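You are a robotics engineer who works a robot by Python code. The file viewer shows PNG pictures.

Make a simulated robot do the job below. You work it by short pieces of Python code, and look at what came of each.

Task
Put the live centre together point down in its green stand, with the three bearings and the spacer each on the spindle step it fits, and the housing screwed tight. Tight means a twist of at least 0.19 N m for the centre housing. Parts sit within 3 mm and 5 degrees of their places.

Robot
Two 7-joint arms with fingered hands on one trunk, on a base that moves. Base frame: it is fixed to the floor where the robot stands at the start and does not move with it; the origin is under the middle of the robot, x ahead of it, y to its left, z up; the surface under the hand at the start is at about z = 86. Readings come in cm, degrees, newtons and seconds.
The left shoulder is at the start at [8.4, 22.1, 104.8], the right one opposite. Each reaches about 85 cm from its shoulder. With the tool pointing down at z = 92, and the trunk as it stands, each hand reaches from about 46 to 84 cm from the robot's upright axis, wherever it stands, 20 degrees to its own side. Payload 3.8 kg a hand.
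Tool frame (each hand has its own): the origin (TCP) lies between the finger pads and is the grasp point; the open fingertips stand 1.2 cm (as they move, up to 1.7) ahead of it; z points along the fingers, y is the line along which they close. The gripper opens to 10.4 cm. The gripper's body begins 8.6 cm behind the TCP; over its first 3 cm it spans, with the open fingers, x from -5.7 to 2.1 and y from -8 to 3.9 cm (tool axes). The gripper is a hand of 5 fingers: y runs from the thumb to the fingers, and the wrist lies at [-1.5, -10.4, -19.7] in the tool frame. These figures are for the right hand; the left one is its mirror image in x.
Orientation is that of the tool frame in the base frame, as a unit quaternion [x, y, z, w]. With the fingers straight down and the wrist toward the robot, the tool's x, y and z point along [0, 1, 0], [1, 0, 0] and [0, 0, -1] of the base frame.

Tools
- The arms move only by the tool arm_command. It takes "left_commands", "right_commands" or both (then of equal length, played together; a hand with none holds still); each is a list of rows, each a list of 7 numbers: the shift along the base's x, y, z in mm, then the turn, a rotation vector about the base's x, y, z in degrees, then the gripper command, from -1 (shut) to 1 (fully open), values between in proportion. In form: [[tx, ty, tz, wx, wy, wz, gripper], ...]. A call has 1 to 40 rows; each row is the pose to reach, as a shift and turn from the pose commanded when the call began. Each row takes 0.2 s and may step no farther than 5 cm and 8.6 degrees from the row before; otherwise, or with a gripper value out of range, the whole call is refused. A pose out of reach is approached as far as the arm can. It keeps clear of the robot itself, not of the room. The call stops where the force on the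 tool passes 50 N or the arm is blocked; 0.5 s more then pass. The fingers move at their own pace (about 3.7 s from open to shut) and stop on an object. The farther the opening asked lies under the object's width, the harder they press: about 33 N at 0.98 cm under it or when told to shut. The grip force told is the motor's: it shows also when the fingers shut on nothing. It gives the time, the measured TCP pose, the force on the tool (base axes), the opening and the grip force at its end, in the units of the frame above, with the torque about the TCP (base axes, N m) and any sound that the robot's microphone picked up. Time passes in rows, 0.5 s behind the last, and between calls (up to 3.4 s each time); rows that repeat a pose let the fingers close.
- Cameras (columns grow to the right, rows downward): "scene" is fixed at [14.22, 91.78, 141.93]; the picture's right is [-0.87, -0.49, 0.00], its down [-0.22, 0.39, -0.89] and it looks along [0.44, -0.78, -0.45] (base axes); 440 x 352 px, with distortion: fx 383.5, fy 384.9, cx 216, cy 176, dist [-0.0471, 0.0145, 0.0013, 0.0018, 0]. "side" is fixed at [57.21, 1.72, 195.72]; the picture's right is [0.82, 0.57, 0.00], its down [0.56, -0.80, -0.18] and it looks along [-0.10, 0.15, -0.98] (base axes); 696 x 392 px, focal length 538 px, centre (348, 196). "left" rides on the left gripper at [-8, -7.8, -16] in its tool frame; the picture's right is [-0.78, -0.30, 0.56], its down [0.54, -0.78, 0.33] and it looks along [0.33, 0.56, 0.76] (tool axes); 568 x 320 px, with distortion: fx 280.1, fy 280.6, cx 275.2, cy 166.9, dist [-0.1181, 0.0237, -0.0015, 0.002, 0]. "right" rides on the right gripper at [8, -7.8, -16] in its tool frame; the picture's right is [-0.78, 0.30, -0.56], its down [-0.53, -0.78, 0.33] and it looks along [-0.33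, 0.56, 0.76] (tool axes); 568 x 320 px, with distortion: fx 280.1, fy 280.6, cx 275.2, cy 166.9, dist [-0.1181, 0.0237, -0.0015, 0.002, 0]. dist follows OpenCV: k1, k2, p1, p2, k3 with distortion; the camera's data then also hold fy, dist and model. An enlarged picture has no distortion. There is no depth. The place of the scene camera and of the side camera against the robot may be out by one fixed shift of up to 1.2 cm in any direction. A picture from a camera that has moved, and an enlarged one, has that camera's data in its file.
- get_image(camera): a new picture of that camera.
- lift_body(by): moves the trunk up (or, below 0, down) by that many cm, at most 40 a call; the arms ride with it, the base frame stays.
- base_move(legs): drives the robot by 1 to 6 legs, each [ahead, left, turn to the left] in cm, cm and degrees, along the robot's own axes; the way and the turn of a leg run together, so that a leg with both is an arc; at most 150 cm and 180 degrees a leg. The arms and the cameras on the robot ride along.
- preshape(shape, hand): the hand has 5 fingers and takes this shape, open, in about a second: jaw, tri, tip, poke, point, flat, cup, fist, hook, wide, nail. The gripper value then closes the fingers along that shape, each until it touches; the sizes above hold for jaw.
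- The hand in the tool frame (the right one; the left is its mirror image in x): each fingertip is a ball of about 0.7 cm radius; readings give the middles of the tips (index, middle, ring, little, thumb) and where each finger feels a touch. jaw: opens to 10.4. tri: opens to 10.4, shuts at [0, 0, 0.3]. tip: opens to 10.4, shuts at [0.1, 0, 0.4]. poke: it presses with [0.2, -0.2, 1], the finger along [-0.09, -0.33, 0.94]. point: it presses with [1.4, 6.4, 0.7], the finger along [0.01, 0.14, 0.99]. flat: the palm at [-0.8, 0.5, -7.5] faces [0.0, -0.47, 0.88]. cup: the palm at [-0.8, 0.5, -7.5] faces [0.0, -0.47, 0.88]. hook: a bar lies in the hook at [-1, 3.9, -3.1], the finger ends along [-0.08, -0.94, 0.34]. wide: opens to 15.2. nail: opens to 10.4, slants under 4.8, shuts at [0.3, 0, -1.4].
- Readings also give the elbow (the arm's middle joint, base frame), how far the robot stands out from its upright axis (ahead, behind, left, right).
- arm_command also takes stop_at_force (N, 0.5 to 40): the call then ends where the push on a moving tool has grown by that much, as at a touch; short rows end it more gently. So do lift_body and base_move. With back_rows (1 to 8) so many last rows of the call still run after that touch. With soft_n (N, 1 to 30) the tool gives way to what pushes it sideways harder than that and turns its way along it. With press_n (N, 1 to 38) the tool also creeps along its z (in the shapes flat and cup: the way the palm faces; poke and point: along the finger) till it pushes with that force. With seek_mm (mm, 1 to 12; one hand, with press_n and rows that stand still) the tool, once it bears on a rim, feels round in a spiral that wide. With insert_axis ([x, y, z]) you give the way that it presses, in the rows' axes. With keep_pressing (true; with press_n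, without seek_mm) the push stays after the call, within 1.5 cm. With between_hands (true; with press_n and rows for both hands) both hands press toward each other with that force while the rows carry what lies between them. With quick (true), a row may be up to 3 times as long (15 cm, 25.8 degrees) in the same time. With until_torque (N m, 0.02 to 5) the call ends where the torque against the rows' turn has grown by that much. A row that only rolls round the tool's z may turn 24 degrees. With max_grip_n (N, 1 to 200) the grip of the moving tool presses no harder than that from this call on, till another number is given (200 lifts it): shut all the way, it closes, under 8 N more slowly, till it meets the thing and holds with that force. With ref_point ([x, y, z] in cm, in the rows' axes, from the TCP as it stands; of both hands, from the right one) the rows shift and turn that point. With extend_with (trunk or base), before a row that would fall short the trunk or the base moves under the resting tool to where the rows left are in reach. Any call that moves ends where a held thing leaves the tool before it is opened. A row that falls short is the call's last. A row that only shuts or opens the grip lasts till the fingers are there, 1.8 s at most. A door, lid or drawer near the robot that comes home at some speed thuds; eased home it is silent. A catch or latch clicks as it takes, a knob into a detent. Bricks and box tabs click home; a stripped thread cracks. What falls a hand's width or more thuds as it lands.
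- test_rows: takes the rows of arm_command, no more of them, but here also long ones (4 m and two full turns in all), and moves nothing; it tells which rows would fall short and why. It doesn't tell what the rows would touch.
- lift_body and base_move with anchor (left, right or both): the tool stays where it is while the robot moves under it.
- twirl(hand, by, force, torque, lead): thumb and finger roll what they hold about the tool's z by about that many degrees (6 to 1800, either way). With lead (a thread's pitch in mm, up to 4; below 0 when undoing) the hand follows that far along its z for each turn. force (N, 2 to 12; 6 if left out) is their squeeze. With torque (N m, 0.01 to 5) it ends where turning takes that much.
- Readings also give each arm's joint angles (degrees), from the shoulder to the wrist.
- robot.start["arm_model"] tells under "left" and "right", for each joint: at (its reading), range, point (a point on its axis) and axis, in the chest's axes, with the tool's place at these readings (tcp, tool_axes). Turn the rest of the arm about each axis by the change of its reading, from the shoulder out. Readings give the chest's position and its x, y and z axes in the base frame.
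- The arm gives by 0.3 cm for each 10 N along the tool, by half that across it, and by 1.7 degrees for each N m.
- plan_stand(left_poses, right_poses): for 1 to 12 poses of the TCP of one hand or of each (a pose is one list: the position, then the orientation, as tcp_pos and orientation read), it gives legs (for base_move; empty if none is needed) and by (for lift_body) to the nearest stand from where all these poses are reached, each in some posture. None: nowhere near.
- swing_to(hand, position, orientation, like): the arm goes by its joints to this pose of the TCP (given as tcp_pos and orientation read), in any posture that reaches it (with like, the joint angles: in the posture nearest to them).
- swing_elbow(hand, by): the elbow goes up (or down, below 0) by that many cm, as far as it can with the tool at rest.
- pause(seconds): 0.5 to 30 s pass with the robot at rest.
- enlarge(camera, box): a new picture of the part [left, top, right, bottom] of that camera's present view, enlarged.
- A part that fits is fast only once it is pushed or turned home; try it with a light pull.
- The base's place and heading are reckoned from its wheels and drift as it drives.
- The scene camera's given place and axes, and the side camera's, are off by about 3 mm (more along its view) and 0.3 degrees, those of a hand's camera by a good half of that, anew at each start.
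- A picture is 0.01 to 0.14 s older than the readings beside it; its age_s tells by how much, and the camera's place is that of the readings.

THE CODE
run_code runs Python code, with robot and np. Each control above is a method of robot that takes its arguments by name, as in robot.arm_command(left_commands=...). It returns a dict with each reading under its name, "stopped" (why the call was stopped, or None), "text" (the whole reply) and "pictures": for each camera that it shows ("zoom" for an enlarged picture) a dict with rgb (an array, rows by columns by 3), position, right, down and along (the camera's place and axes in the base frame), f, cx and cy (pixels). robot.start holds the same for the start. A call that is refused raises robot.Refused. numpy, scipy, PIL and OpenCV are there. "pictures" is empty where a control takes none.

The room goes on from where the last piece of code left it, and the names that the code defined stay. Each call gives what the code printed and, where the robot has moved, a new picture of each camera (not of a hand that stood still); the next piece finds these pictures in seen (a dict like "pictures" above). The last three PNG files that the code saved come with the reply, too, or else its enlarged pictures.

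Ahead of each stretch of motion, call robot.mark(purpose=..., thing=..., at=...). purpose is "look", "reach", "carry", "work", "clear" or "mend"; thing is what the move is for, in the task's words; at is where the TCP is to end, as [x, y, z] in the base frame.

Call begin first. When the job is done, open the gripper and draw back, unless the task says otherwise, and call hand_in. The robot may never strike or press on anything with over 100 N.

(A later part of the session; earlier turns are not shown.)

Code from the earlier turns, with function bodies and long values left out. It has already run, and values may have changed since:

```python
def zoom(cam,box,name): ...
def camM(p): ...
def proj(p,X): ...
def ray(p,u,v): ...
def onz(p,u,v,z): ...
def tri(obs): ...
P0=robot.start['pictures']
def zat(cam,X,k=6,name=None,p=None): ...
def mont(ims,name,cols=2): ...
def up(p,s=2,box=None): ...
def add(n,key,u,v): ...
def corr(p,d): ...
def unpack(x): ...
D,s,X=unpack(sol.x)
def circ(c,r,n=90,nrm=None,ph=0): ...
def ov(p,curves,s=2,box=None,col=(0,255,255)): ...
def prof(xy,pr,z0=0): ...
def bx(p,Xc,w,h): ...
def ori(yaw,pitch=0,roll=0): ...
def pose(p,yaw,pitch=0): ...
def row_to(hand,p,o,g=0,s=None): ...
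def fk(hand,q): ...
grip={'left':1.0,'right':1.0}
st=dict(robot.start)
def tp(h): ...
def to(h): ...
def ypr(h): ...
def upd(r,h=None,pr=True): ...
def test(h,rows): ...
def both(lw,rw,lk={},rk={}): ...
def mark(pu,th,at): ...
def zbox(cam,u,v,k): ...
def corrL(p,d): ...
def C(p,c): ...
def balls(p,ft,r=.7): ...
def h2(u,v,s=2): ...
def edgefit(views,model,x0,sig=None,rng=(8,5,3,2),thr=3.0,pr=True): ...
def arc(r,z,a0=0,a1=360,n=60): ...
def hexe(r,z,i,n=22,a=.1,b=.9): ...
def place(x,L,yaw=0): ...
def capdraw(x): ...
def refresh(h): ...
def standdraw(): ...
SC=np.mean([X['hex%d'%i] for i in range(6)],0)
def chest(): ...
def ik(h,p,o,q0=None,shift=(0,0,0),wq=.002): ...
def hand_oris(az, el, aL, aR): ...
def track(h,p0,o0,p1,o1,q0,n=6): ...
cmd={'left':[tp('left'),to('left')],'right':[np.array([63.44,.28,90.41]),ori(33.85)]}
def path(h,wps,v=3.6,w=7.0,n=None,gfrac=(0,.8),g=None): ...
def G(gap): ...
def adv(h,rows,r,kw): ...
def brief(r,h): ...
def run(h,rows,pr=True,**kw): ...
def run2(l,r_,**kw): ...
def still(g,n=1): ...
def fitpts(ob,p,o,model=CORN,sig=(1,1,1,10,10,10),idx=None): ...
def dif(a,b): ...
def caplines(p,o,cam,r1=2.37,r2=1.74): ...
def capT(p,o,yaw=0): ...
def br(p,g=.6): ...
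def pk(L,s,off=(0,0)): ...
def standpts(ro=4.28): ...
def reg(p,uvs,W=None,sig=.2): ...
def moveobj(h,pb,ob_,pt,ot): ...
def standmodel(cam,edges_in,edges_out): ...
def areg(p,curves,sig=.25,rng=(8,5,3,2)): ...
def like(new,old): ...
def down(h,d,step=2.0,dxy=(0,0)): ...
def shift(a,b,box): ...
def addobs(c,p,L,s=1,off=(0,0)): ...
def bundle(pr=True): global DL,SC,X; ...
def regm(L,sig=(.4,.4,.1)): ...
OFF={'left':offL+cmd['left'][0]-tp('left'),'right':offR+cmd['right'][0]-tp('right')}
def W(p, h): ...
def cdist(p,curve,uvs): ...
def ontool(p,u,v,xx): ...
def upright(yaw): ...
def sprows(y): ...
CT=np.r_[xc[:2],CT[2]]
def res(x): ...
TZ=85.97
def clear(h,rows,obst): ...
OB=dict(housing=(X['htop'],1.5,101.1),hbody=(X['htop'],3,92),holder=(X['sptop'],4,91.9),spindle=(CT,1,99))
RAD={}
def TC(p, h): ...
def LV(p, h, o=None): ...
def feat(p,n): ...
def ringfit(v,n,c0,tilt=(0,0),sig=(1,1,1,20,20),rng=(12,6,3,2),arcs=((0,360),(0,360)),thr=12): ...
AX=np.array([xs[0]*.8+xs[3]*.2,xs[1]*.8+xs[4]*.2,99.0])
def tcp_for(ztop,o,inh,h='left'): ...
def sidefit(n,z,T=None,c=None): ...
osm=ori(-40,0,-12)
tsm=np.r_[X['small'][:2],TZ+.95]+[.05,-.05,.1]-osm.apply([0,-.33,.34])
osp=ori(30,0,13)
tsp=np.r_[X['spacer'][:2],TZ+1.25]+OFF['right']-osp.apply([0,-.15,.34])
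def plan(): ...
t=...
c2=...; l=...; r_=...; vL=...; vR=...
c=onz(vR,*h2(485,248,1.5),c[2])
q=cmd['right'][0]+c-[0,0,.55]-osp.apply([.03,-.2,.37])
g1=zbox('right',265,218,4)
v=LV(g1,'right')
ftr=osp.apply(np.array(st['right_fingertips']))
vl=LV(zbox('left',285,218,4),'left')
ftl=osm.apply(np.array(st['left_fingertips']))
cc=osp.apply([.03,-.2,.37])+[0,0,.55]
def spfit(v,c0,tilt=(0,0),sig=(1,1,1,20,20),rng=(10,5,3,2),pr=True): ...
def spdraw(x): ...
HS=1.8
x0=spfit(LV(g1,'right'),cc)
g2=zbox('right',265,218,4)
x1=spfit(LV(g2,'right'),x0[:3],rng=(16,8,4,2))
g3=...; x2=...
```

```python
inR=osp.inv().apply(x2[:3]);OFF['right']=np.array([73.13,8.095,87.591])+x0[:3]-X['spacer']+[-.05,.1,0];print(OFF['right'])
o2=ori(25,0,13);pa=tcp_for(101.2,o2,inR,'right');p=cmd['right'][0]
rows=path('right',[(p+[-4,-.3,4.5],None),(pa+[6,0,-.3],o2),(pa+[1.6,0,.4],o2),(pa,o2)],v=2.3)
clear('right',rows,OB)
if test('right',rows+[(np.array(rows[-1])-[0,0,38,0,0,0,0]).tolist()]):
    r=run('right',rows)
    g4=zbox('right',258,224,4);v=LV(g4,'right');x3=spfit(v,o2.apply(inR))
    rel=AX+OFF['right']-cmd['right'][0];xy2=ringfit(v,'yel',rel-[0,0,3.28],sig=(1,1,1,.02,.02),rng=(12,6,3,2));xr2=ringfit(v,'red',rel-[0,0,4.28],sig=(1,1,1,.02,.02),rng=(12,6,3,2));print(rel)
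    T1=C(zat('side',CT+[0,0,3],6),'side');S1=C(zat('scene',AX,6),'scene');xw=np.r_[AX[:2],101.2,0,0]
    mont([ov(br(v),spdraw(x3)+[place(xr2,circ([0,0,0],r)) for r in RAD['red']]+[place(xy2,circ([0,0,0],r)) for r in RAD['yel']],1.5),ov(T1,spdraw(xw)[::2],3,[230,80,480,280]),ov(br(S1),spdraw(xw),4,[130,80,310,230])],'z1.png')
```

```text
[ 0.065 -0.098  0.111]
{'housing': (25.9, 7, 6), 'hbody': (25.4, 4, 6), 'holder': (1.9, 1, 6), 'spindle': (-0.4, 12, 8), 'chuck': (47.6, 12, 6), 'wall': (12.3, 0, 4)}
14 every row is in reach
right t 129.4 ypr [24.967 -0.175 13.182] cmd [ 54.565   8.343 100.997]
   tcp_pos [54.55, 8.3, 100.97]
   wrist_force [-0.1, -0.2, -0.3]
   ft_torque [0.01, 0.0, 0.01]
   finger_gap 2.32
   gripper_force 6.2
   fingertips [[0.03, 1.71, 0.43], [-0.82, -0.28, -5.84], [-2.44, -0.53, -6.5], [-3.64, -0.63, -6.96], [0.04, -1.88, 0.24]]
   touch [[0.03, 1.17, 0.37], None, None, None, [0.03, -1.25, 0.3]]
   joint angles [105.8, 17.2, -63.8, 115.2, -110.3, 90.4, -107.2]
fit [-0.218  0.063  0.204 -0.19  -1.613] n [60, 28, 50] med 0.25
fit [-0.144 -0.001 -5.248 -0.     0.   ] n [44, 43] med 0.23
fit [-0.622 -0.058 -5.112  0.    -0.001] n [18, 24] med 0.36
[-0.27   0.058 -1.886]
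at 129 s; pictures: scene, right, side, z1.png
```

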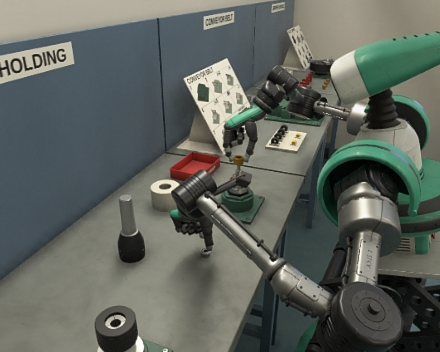

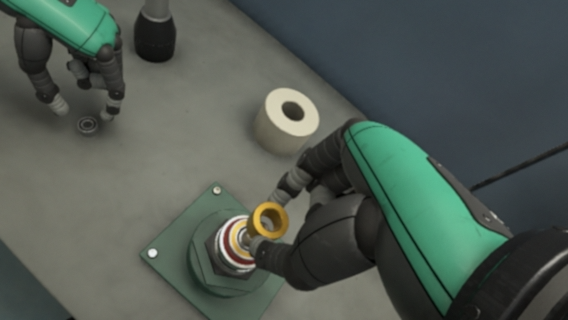

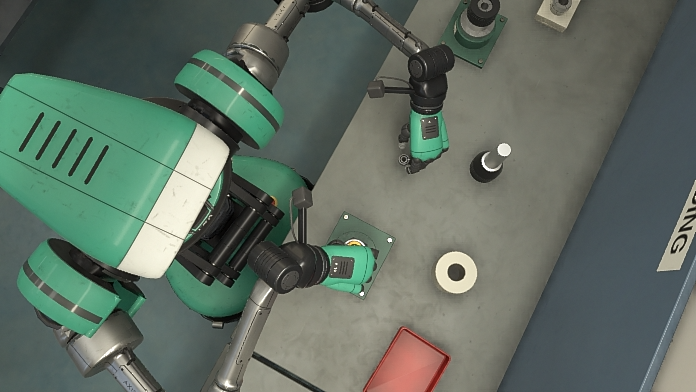

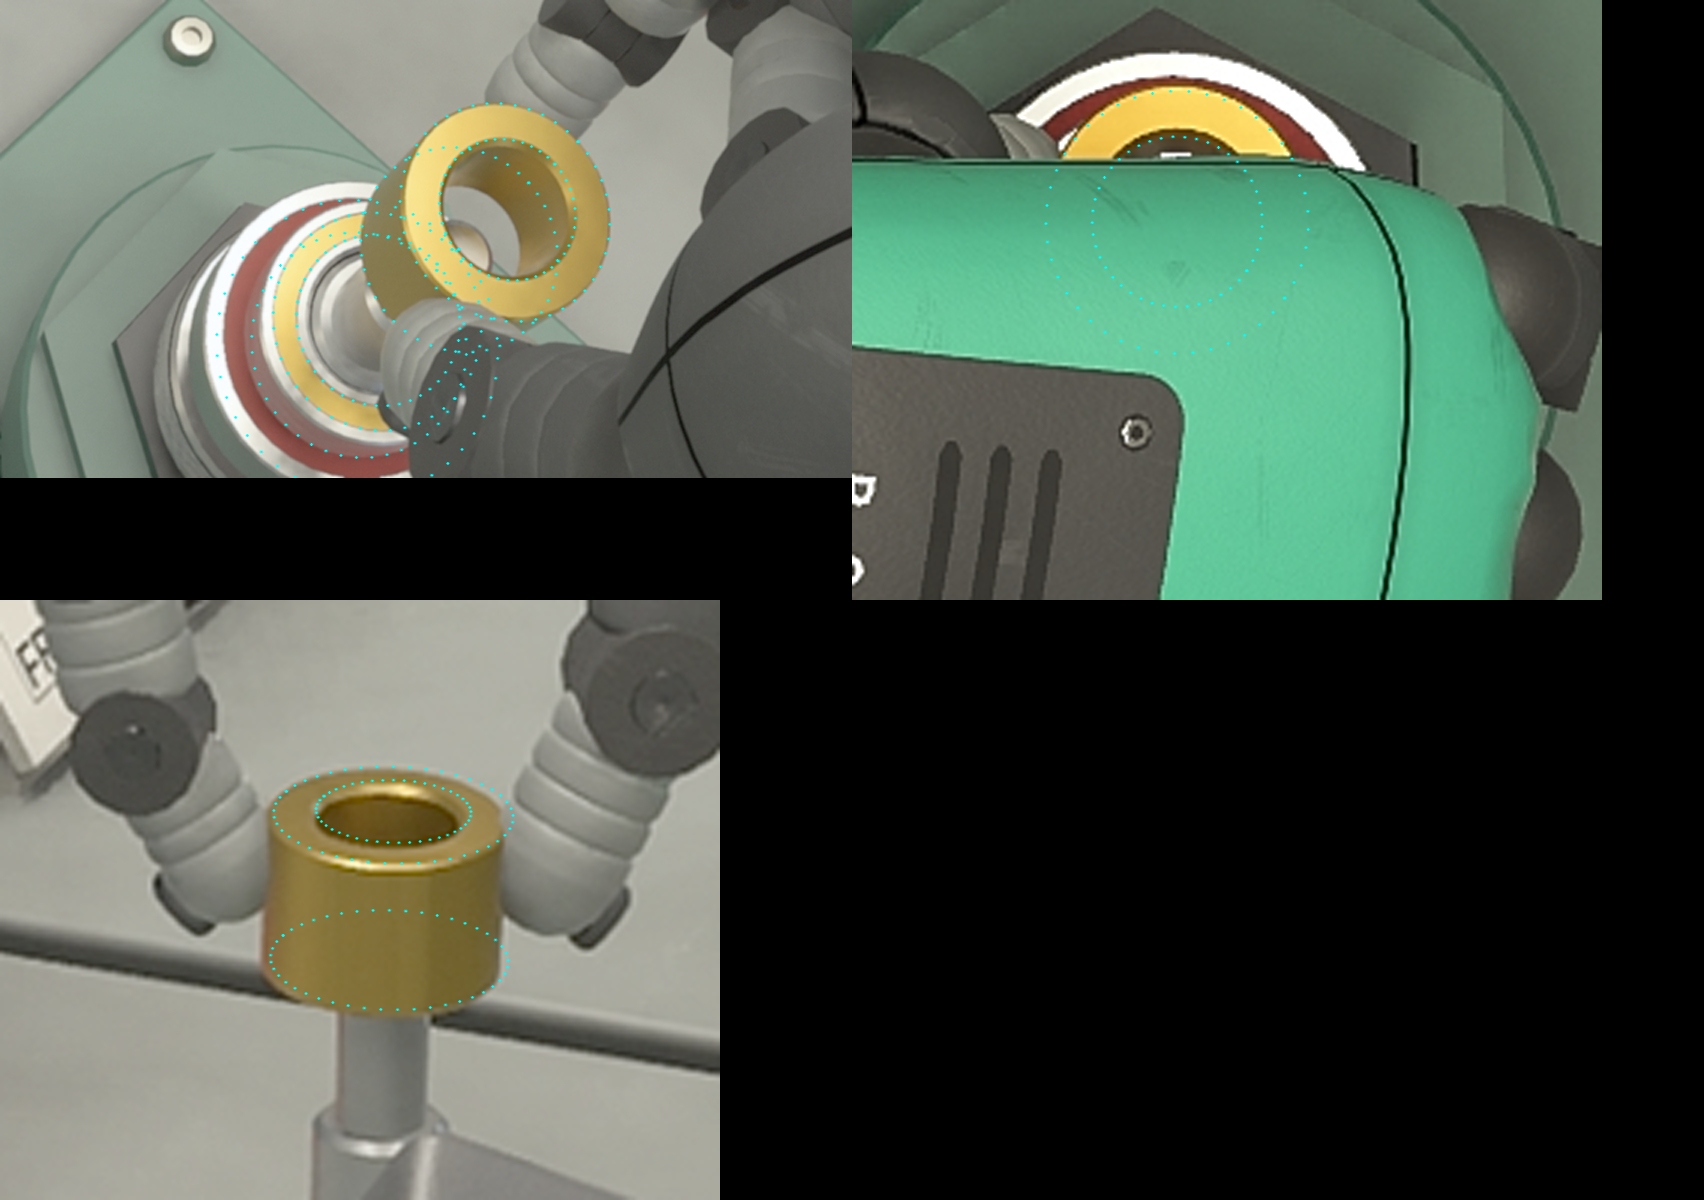

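```python
p=cmd['right'][0]
r=run('right',path('right',[(p+[.03,-.055,-.5],None),(p+[.03,-.055,-1.8],None)],n=4),stop_at_force=2.5)
g4=zbox('right',262,222,6);v=LV(g4,'right');x3=spfit(v,x3[:3],rng=(14,6,3,2))
T1=C(zat('side',CT+[0,0,3],6),'side');S1=C(zat('scene',AX,6),'scene');xw=np.r_[AX[:2],99.38,0,0]
stp=x3[:3]-[0,0,.38]
mont([ov(br(v),spdraw(x3)+[circ(stp,.406)],1.5),ov(T1,spdraw(xw)[::2]+[circ(AX,.406)],4,[250,90,460,200],col=(0,0,255)),ov(br(S1),spdraw(xw)+[circ(AX,.406)],5,[150,110,290,230])],'z1.png')
```

```text
right t 130.6 ypr [24.978 -0.079 13.121] cmd [54.595  8.288 99.197]
   tcp_pos [54.57, 8.35, 99.15]
   wrist_force [1.1, 0.6, -1.1]
   ft_torque [0.05, -0.03, 0.01]
   finger_gap 2.32
   gripper_force 5.8
   fingertips [[0.03, 1.71, 0.43], [-0.82, -0.28, -5.84], [-2.44, -0.53, -6.5], [-3.64, -0.63, -6.96], [0.04, -1.88, 0.24]]
   touch [[0.0, 1.23, 0.42], None, None, None, [0.11, -1.23, 0.28]]
   joint angles [104.2, 18.2, -65.4, 116.7, -112.0, 89.1, -106.7]
fit [-0.238  0.057  0.241  0.095 -1.404] n [60, 24, 50] med 0.24
at 131 s; pictures: scene, right, side, z1.png
```

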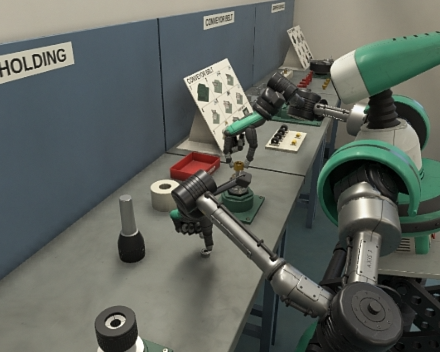

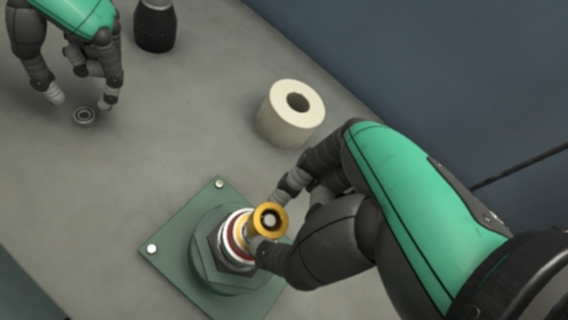

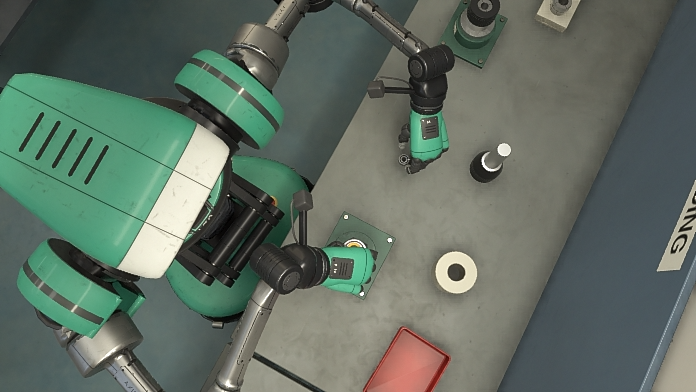

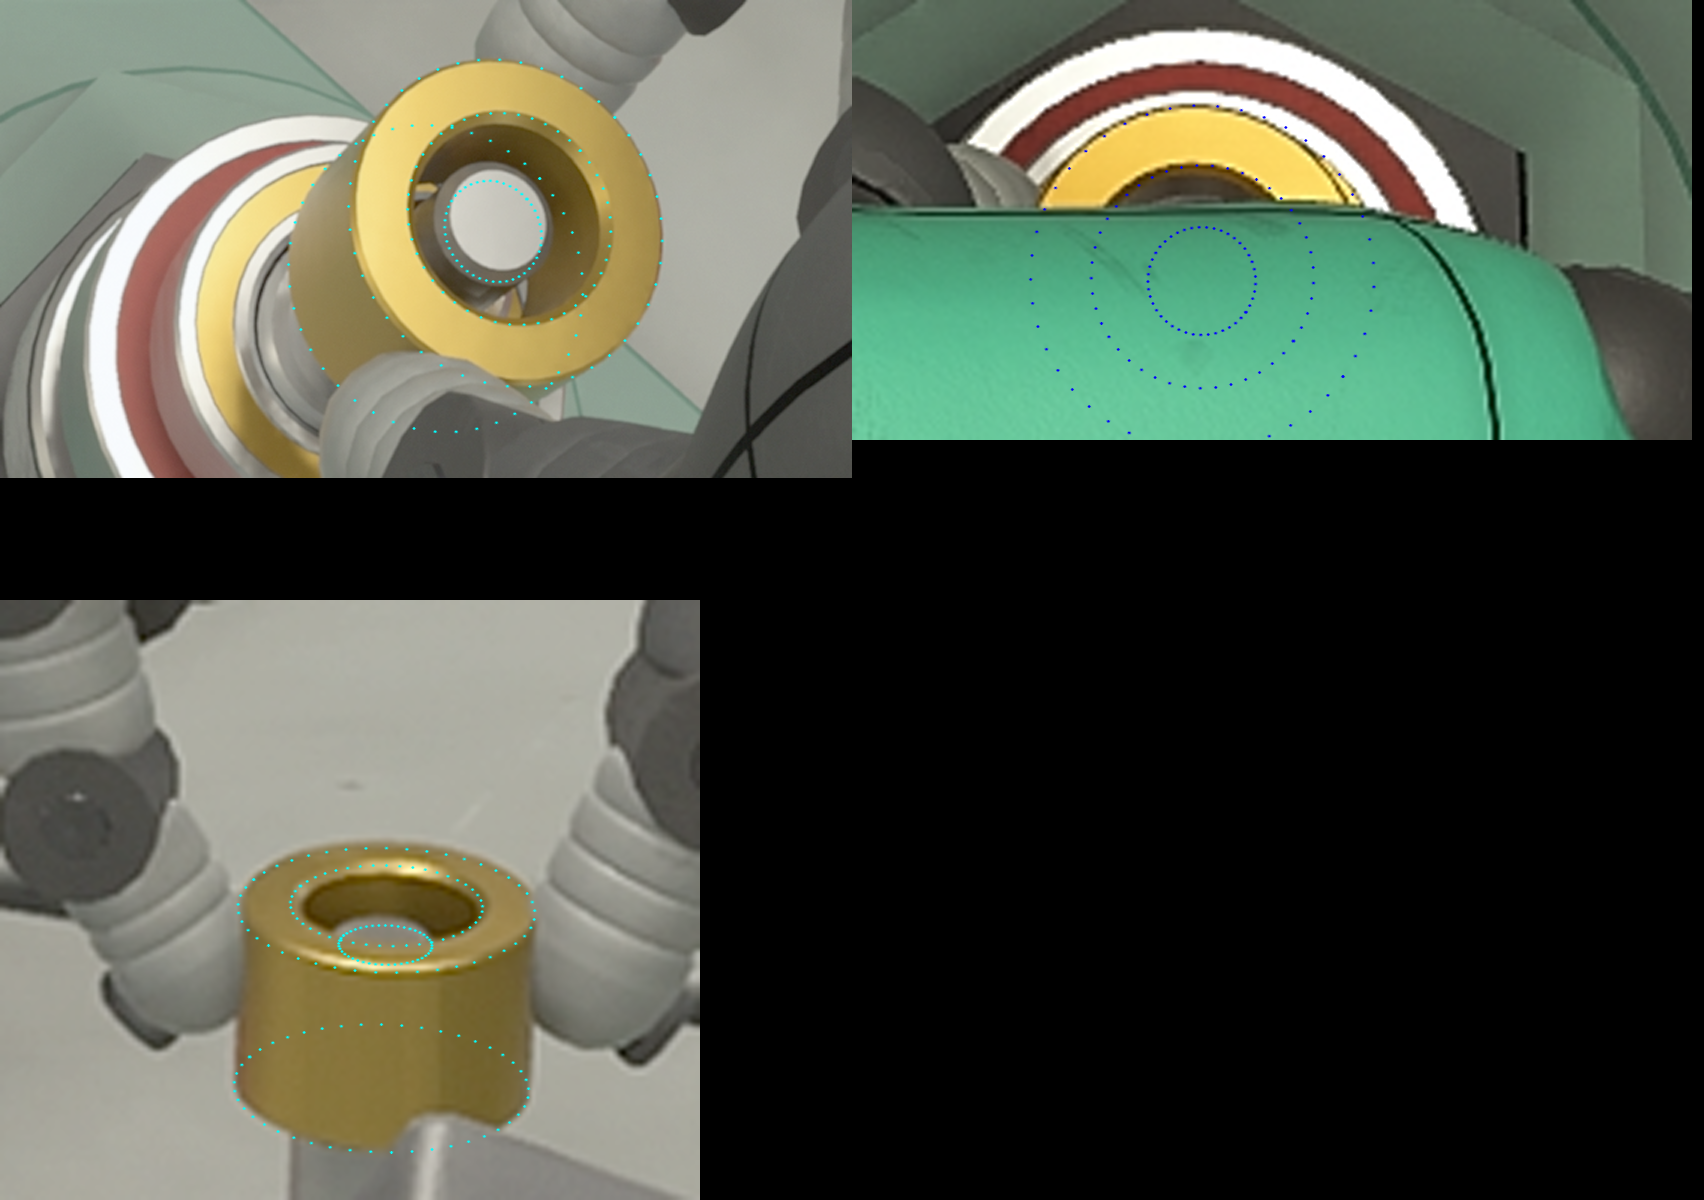

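```python
mark('work','spacer',cmd['right'][0]-[0,0,1.9])
rows=[[.42,.38,-z,0,0,0,-1] for z in(.7,2,4,6.5,9.5,12.5,15,17,18.5,19.7)]
r=run('right',rows,stop_at_force=2.5)
g5=zbox('right',262,222,5)
S1=C(zat('scene',AX,6),'scene');xw=np.r_[AX[:2],97.5,0,0]
mont([up(br(g5),1.5),ov(br(S1),spdraw(xw)+[circ(AX,.406)],4,[140,130,300,280])],'z1.png')
```

```text
right t 132.9 ypr [24.978 -0.079 13.121] cmd [54.637  8.326 97.227]
   tcp_pos [54.6, 8.25, 97.24]
   wrist_force [-1.0, 0.3, 1.0]
   ft_torque [0.01, 0.0, -0.01]
   finger_gap 2.32
   gripper_force 6.1
   fingertips [[0.03, 1.71, 0.43], [-0.82, -0.28, -5.84], [-2.44, -0.53, -6.5], [-3.64, -0.63, -6.96], [0.08, -1.85, 0.29]]
   touch [[-0.03, 1.21, 0.34], None, None, None, [0.1, -1.37, 0.27]]
   joint angles [102.4, 19.0, -67.4, 118.0, -114.3, 87.5, -106.1]
at 133 s; pictures: scene, right, side, z1.png
```

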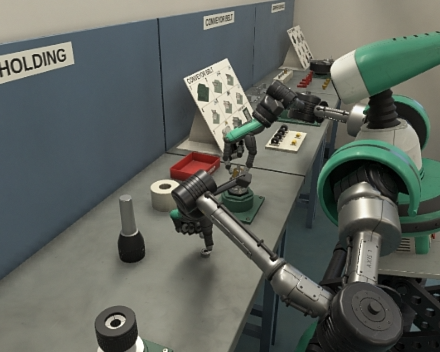

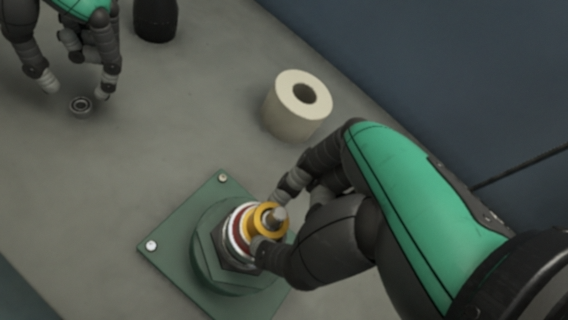

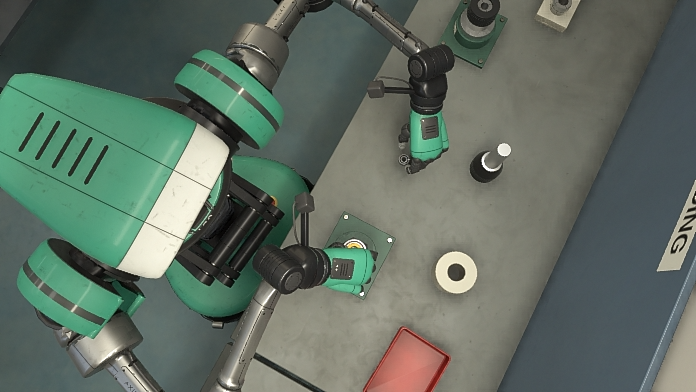

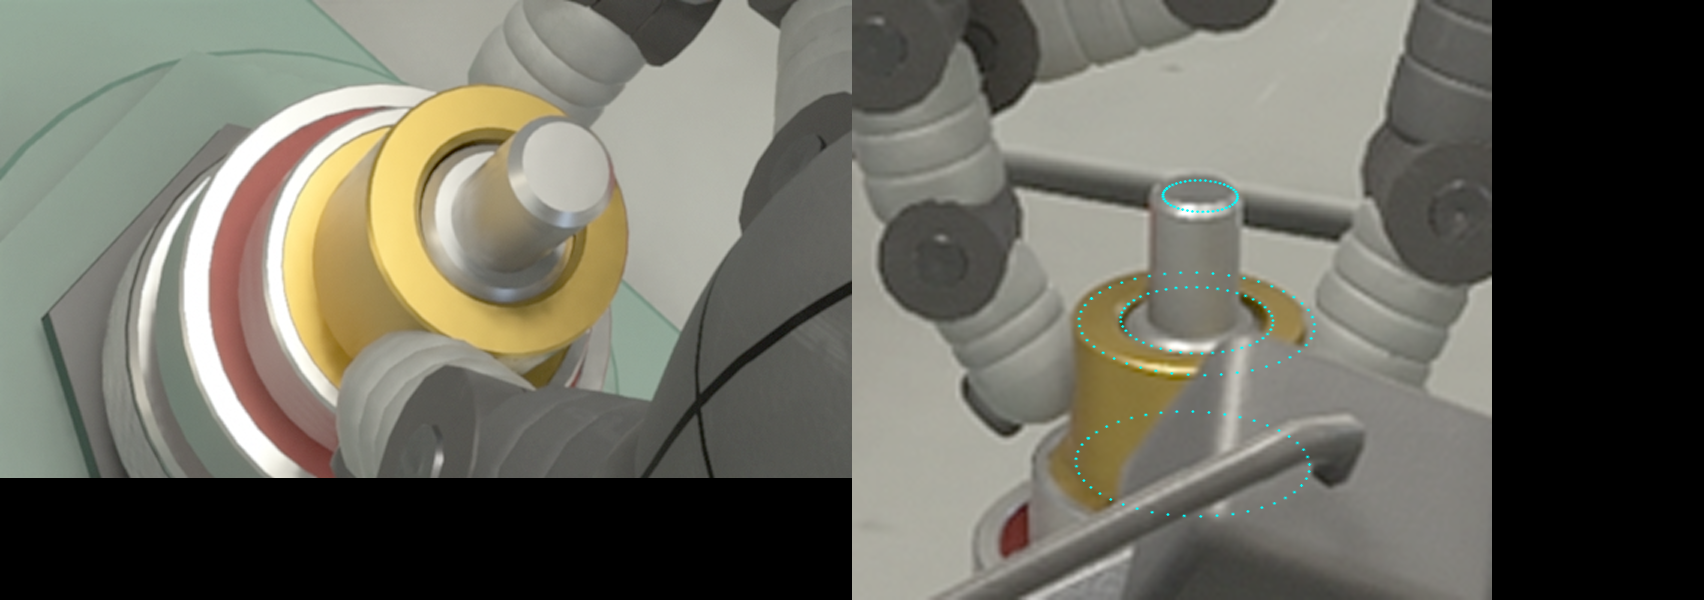

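```python
xs0=ringfit(vL,'small',onz(vL,*h2(393,261,1.5),c2[2]),sig=(1,1,1,.02,.02),rng=(5,3,2),thr=6);print(xs0[:3]+cmd['left'][0]-X['small'])
gs=LV(zbox('right',80,105,6),'right');cs=X['small']+OFF['right']-cmd['right'][0]
mont([ov(br(gs),[circ(cs,1.1),circ(cs-[0,0,1.1],1.1)],2)],'z2.png',1)
park=np.array([56,-15,99.]);opk=ori(48,0,28)
cam=LV(P0['right'],'right',opk);print(proj(cam,np.array([SC,SC+[0,0,10],SC+[0,0,16]])-park),cam['position']+park)
d=xs0[:3]-osm.apply([0.02,-.36,.34]);d[2]=xs0[2]+.16
def plan():
    p=cmd['right'][0];q=cmd['left'][0]+d
    return both([(q+[0,0,1.3],None),(q,None)],[(p+[.3,-.6,3.6],None),(p+[1.5,-11,5.5],ori(35,0,19)),(park,opk)],lk=dict(g=G(2.8)))
l,r_=plan();t=robot.test_rows(left_commands=l,right_commands=r_)['text'];print(len(l),t[:100])
if t.startswith('every'):
    mark('clear','spacer',park)
    r=run('right',still(G(3.5)),pr=False)
    mark('reach','small bearing',cmd['left'][0]+d)
    l,r_=plan();r=run2(l,r_)
    h1=zbox('left',285,220,5);x0=ringfit(LV(h1,'left'),'small',xs0[:3]-d,rng=(6,4,3,2),thr=6);print(osm.inv().apply(x0[:3]-[0,0,.2]))
    mont([ov(br(LV(h1,'left')),[place(x0,circ([0,0,0],r)) for r in RAD['small']],1.5),up(br(zat('side',X['small'],6)),2.5,[200,90,540,300]),up(br(zat('scene',X['small'],6)),3,[90,90,350,260]),up(br(zat('right',CT+[0,0,2],4)),1.5)],'z1.png')
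```

```text
fit [-0.193  0.28  -3.156 -0.     0.   ] n [73, 85] med 0.28
[ 0.155  0.072 -0.077]
[[180.504  88.529]
 [167.906  15.078]
 [157.971 -48.724]] [ 50.99  -20.924 116.745]
10 every row is in reach
left fingertips at the last pose, as now bent (base frame): [[53.6, 29.1, 86.7
left t 136.9 ypr [-39.806   0.003 -11.911] cmd [51.874 30.648 87.157]
   tcp_pos [51.85, 30.65, 87.16]
   wrist_force [-1.1, -0.5, 3.1]
   ft_torque [-0.04, -0.02, 0.02]
   finger_gap 2.83
   gripper_force 0.1
   fingertips [[0.02, 2.08, 0.49], [0.77, -0.48, -4.79], [2.46, -0.68, -5.56], [3.52, -0.82, -6.16], [0.03, -2.15, 0.31]]
   touch [[0.43, 2.21, 1.0], None, None, None, [0.51, -2.38, 1.05]]
   joint angles [-36.4, 68.3, 62.3, 124.4, 108.1, -74.5, -20.6]
right t 136.9 ypr [48.172 -0.096 28.288] cmd [ 56. -15.  99.]
   tcp_pos [56.01, -15.07, 98.94]
   wrist_force [0.1, -0.5, -0.3]
   ft_torque [0.02, -0.01, 0.03]
   finger_gap 3.64
   gripper_force 0.0
   fingertips [[-0.03, 2.38, 0.41], [-0.8, -0.32, -4.66], [-2.48, -0.77, -5.48], [-3.68, -0.88, -6.24], [0.02, -2.54, 0.29]]
   joint angles [76.0, 60.3, -36.5, 117.4, -69.4, 80.1, -164.2]
fit [-0.258  0.221 -0.117 -1.426  0.176] n [90, 90] med 0.27
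[ 0.069 -0.34   0.309]
at 137 s; pictures: scene, right, left, side, z2.png, z1.png
```

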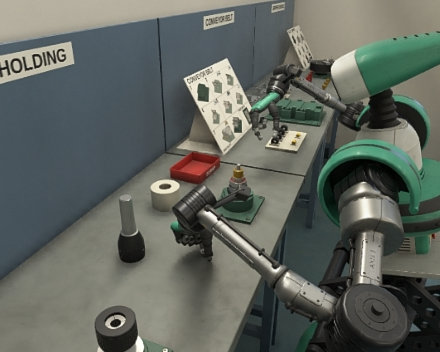

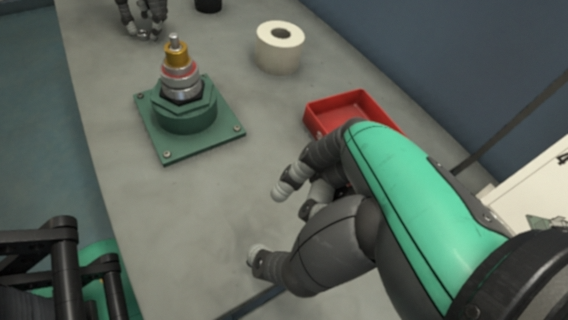

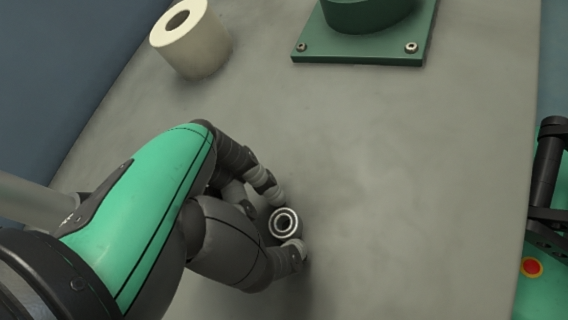

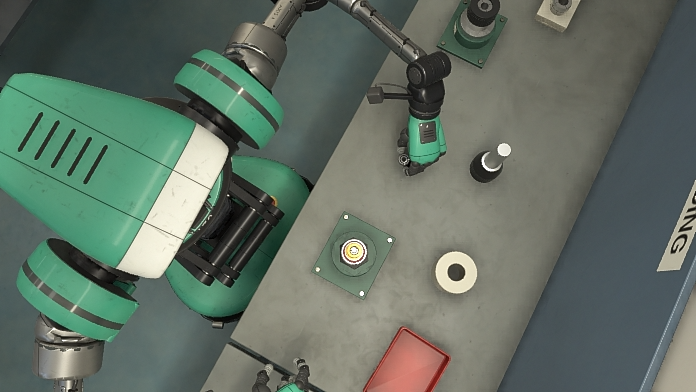

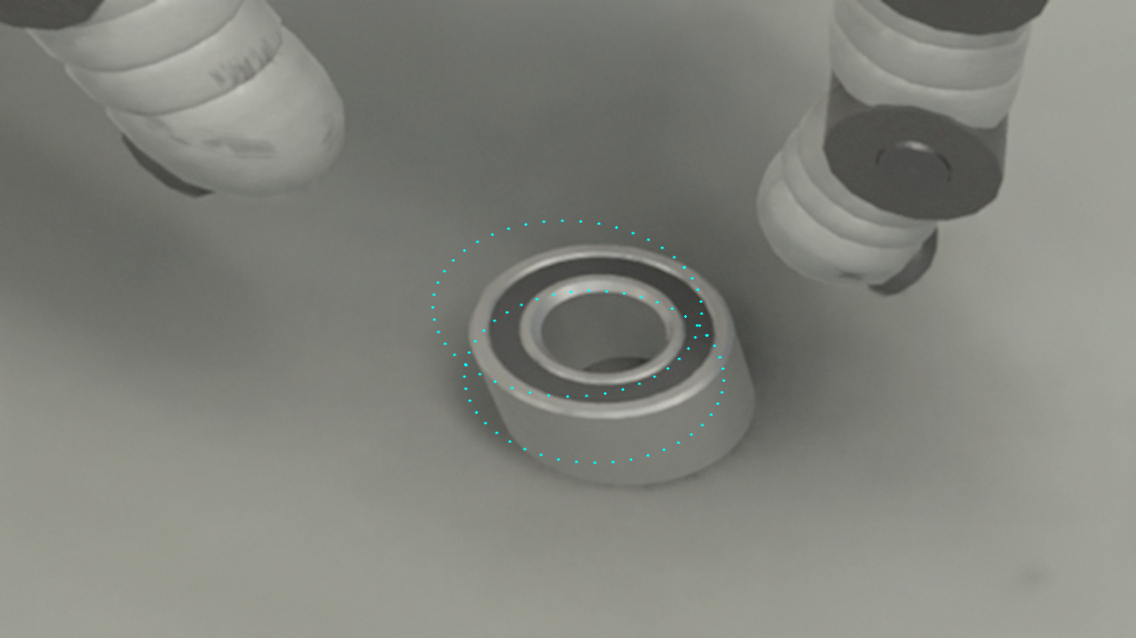

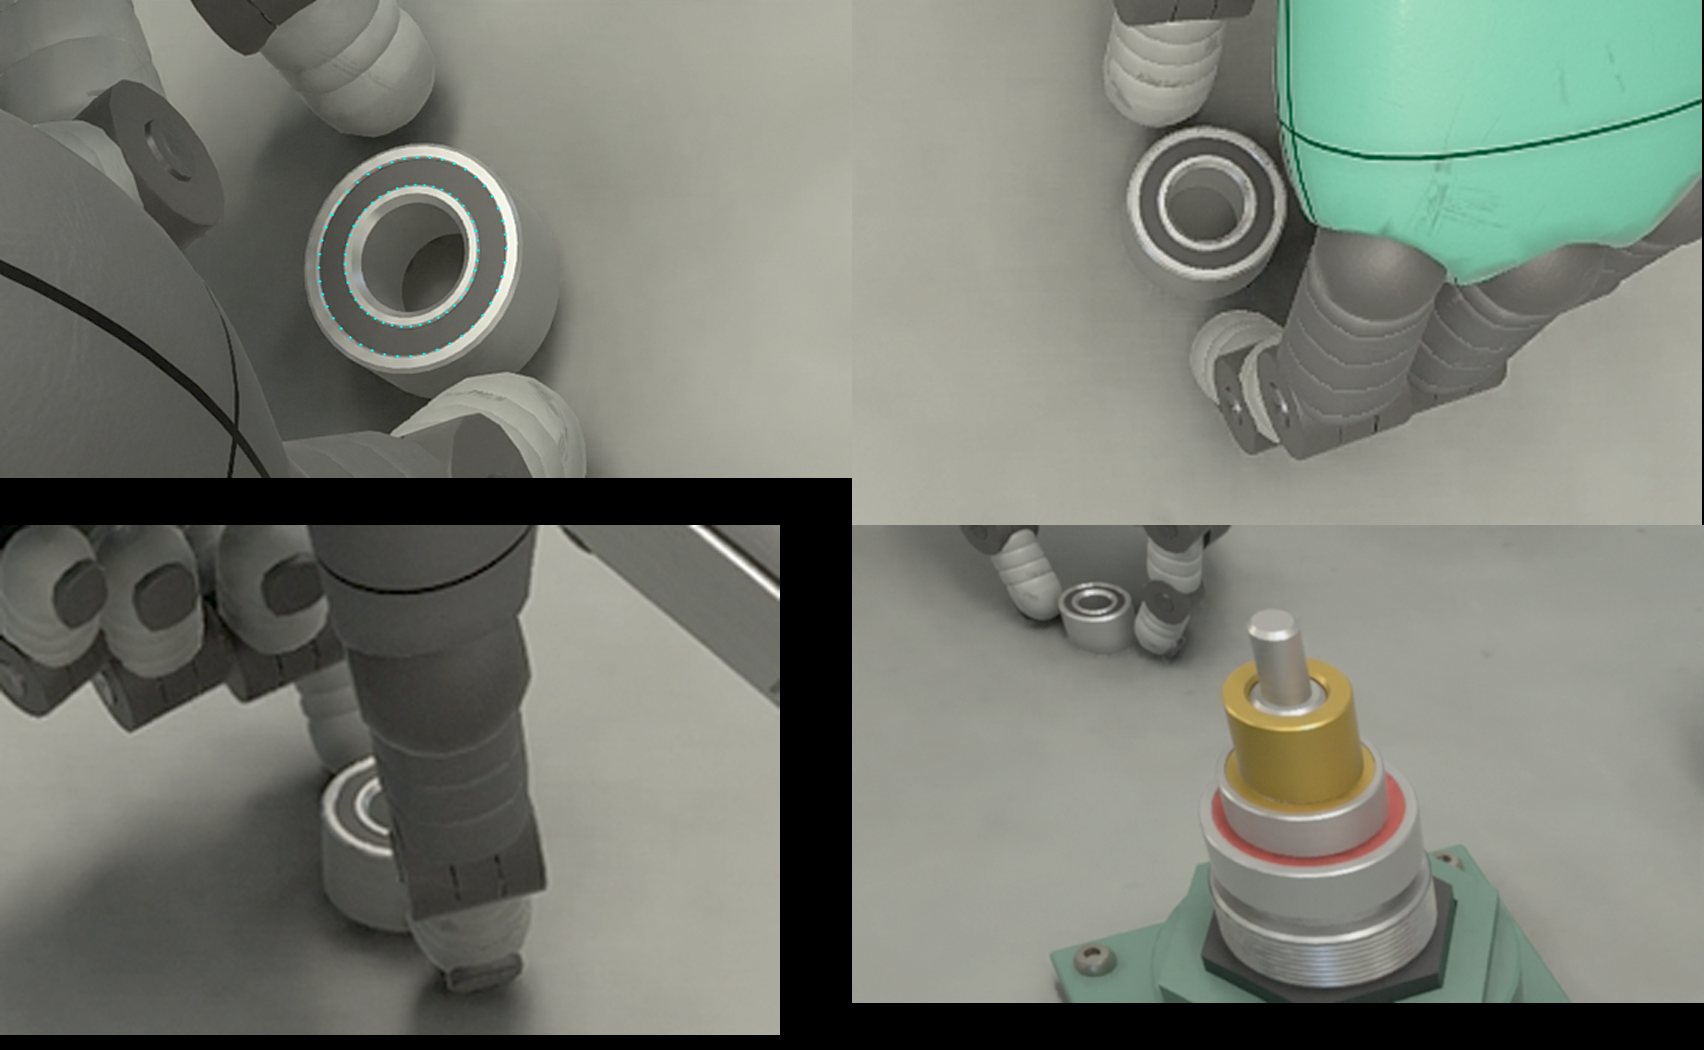

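```python
s=(ori(-40).apply([.6,0,0])+[0,0,.5]).tolist()
r=run('left',[s+[0,0,0,-1]]*6,max_grip_n=6)
h2_=zbox('left',285,220,5);x1=ringfit(LV(h2_,'left'),'small',x0[:3],rng=(9,5,3,2),thr=6);h3=h2_;x2=x1
if 1.4<st['left_finger_gap']<2.3 and np.hypot(*x1[3:])<5:
    mark('carry','small bearing',AX-[0,0,.2])
    r=run('left',path('left',[(cmd['left'][0]+[0,-.2,1.6],None)],n=4))
    h3=zbox('left',285,220,5);x2=ringfit(LV(h3,'left'),'small',x1[:3],rng=(9,5,3,2),thr=6)
mont([ov(br(LV(h3,'left')),[place(x2,circ([0,0,0],r)) for r in RAD['small']]+[place(x2,circ([0,0,-1.15],1.1))],1.5),up(br(zat('side',X['small'],6)),2.5,[200,90,540,300]),up(br(zat('right',X['small']+[0,0,1],6)),1.5)],'z1.png')
```

```text
left t 138.8 ypr [-39.817   0.106 -11.862] cmd [51.913 30.694 87.207]
   tcp_pos [51.85, 30.7, 87.27]
   wrist_force [0.4, -0.3, 0.5]
   mean force [0.11, 0.07, 0.62]
   ft_torque [0.0, -0.03, 0.03]
   finger_gap 1.57
   gripper_force 2.7
   fingertips [[-0.08, 1.54, 0.4], [0.85, -0.34, -5.35], [2.45, -0.57, -6.08], [3.59, -0.67, -6.74], [-0.04, -1.83, 0.32]]
   touch [[0.02, 0.97, 0.51], None, None, None, [-0.05, -1.16, 0.25]]
   joint angles [-36.4, 68.3, 62.4, 124.3, 108.1, -74.6, -20.6]
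fit [-0.294  0.194 -0.137 -0.799  0.535] n [90, 90] med 0.45
left t 140.0 ypr [-39.649  -0.036 -12.068] cmd [51.913 30.494 88.807]
   tcp_pos [51.82, 30.55, 88.72]
   wrist_force [0.2, -0.1, -0.4]
   ft_torque [-0.01, -0.01, -0.01]
   finger_gap 1.57
   gripper_force 2.4
   fingertips [[-0.08, 1.54, 0.4], [0.85, -0.34, -5.35], [2.45, -0.57, -6.08], [3.59, -0.67, -6.74], [-0.04, -1.83, 0.32]]
   touch [[-0.13, 0.93, 0.39], None, None, None, [0.06, -1.14, 0.32]]
   joint angles [-35.1, 69.1, 63.8, 124.3, 109.2, -76.4, -19.0]
fit [-0.296  0.191 -0.144 -1.22   0.925] n [90, 90] med 0.45
at 140 s; pictures: scene, left, side, z1.png
```

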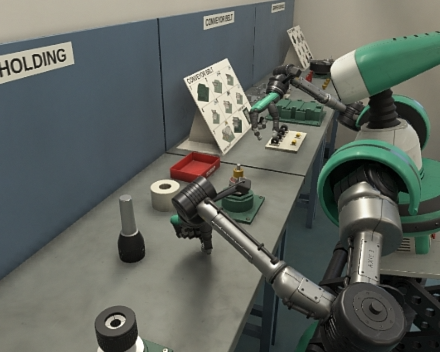

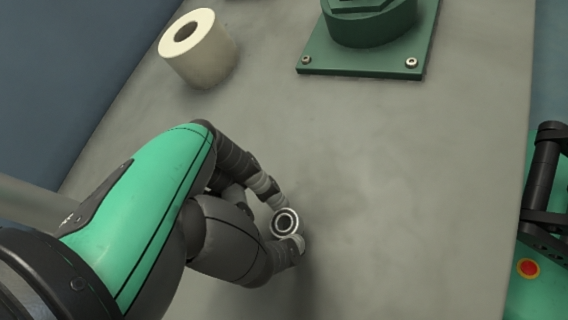

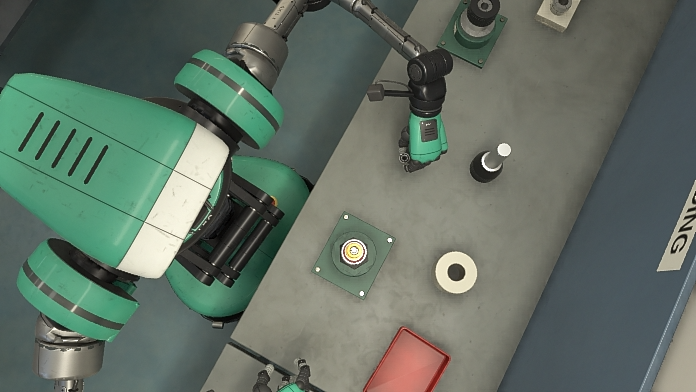

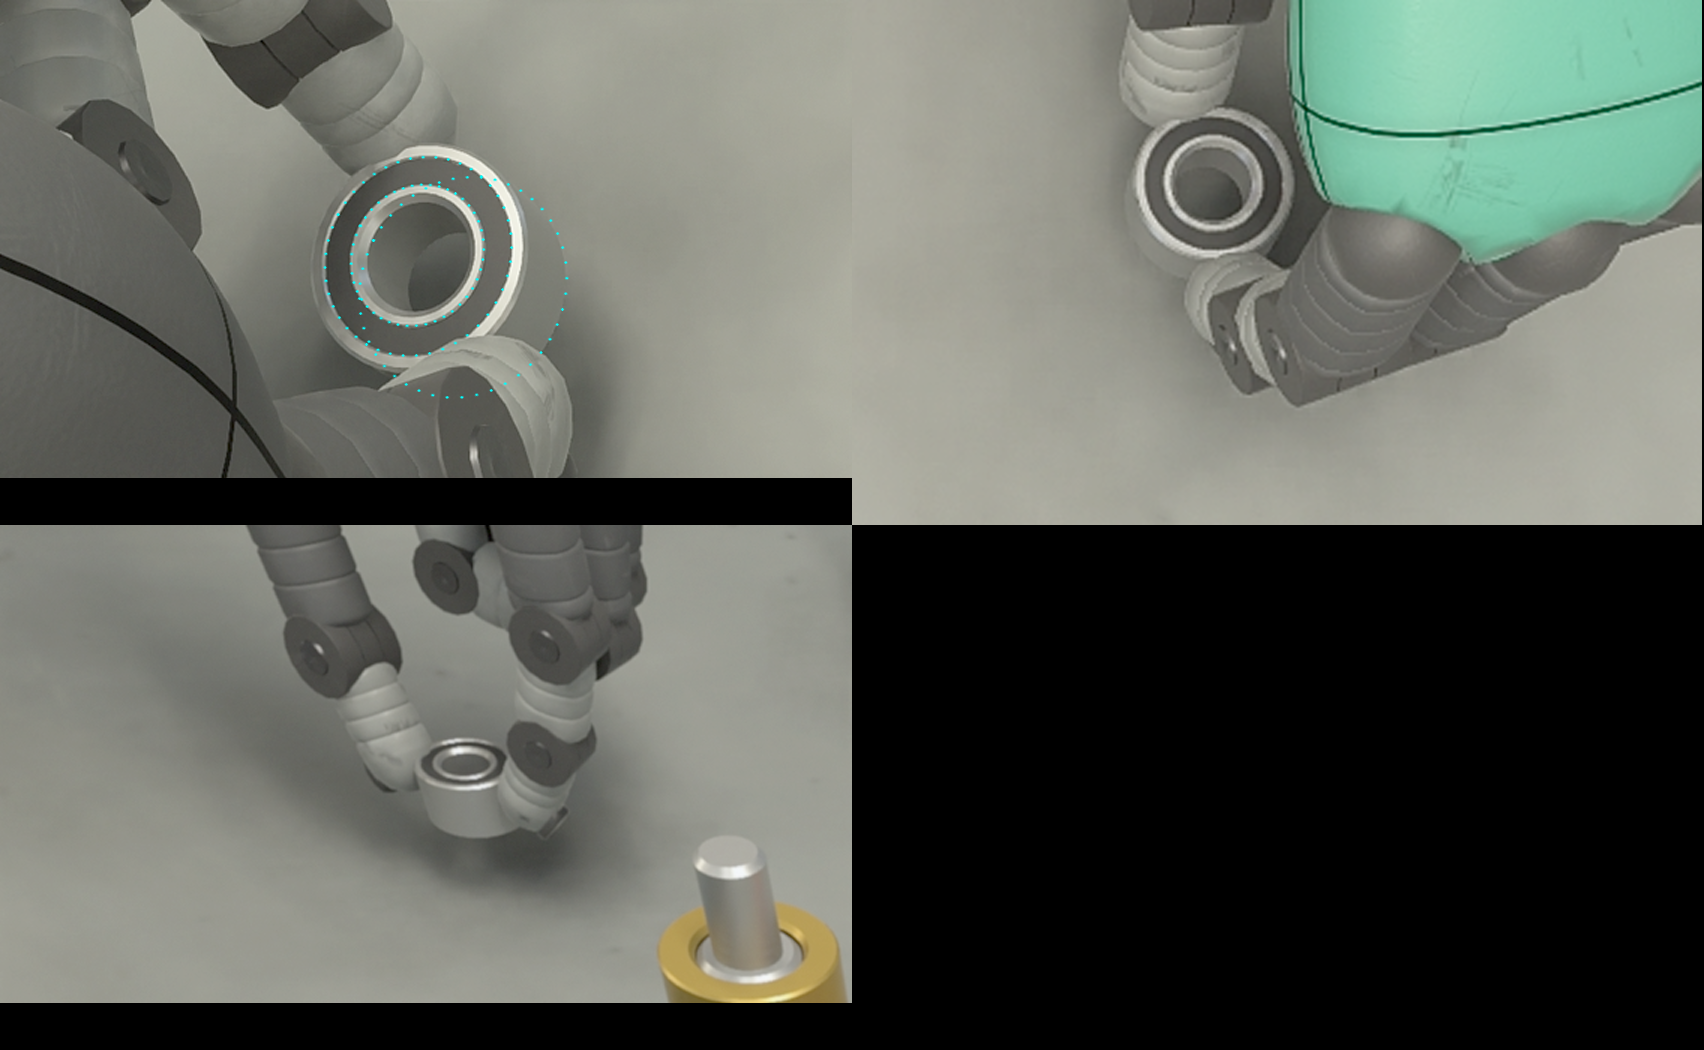

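```python
inh=osm.inv().apply(x2[:3]);os_=ori(-14,0,-11.5);pa=tcp_for(100.5,os_,inh);p=cmd['left'][0]
rows=path('left',[((52.8,22,95.5),ori(-30,0,-12)),(pa+[-.4,3,.6],ori(-16,0,-11.5)),(pa,os_)],v=2.2,w=5)
if test('left',rows+[(np.array(rows[-1])-[0,0,20,0,0,0,0]).tolist()]):
    r=run('left',rows)
    h4=zbox('left',290,222,5);v=LV(h4,'left');x3=ringfit(v,'small',os_.apply(inh),rng=(9,5,3,2),thr=6)
    T1=C(zat('side',CT+[0,0,3],6),'side');S1=C(zat('scene',AX,6),'scene');RR=C(zat('right',AX-[0,0,1],6),'right')
    xw=ringfit(T1,'small',np.r_[AX[:2],100.5],sig=(1,1,.003,.01,.01),rng=(4,3,2),thr=6,arcs=((150,320),(150,320)));print(xw[:2]-AX[:2])
    cv=[place(xw,circ([0,0,0],r)) for r in RAD['small']]+[place(xw,circ([0,0,-1.15],1.1)),circ(AX,.406),circ(AX-[0,0,1.5],1.29)]
    mont([ov(br(v),[place(x3,circ([0,0,0],r)) for r in RAD['small']],1.5),ov(T1,cv[:2],4,[250,100,450,230],col=(255,0,0)),ov(br(S1),cv,4,[140,100,300,240]),ov(br(RR),cv,1.5)],'z1.png')
```

```text
15 every row is in reach
left t 143.2 ypr [-14.124   0.053 -11.452] cmd [ 54.579   8.437 100.684]
   tcp_pos [54.64, 8.34, 100.63]
   wrist_force [-0.5, -0.2, -0.7]
   ft_torque [-0.03, -0.01, 0.03]
   finger_gap 1.57
   gripper_force 3.3
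   fingertips [[0.02, 1.52, 0.37], [0.84, -0.25, -5.24], [2.45, -0.57, -6.08], [3.59, -0.67, -6.74], [-0.19, -1.79, 0.29]]
   touch [[-0.09, 1.07, 0.43], None, None, None, [0.01, -1.16, 0.27]]
   joint angles [-26.9, 111.7, 73.5, 136.6, 97.1, -67.6, 61.1]
fit [-0.319  0.042 -0.164  0.039  0.4  ] n [90, 90] med 0.28
fit [ 54.213   8.396 100.5    -0.     -0.   ] n [90, 90] med 0.01
[-0.017 -0.104]
at 143 s; pictures: scene, left, side, z1.png
```

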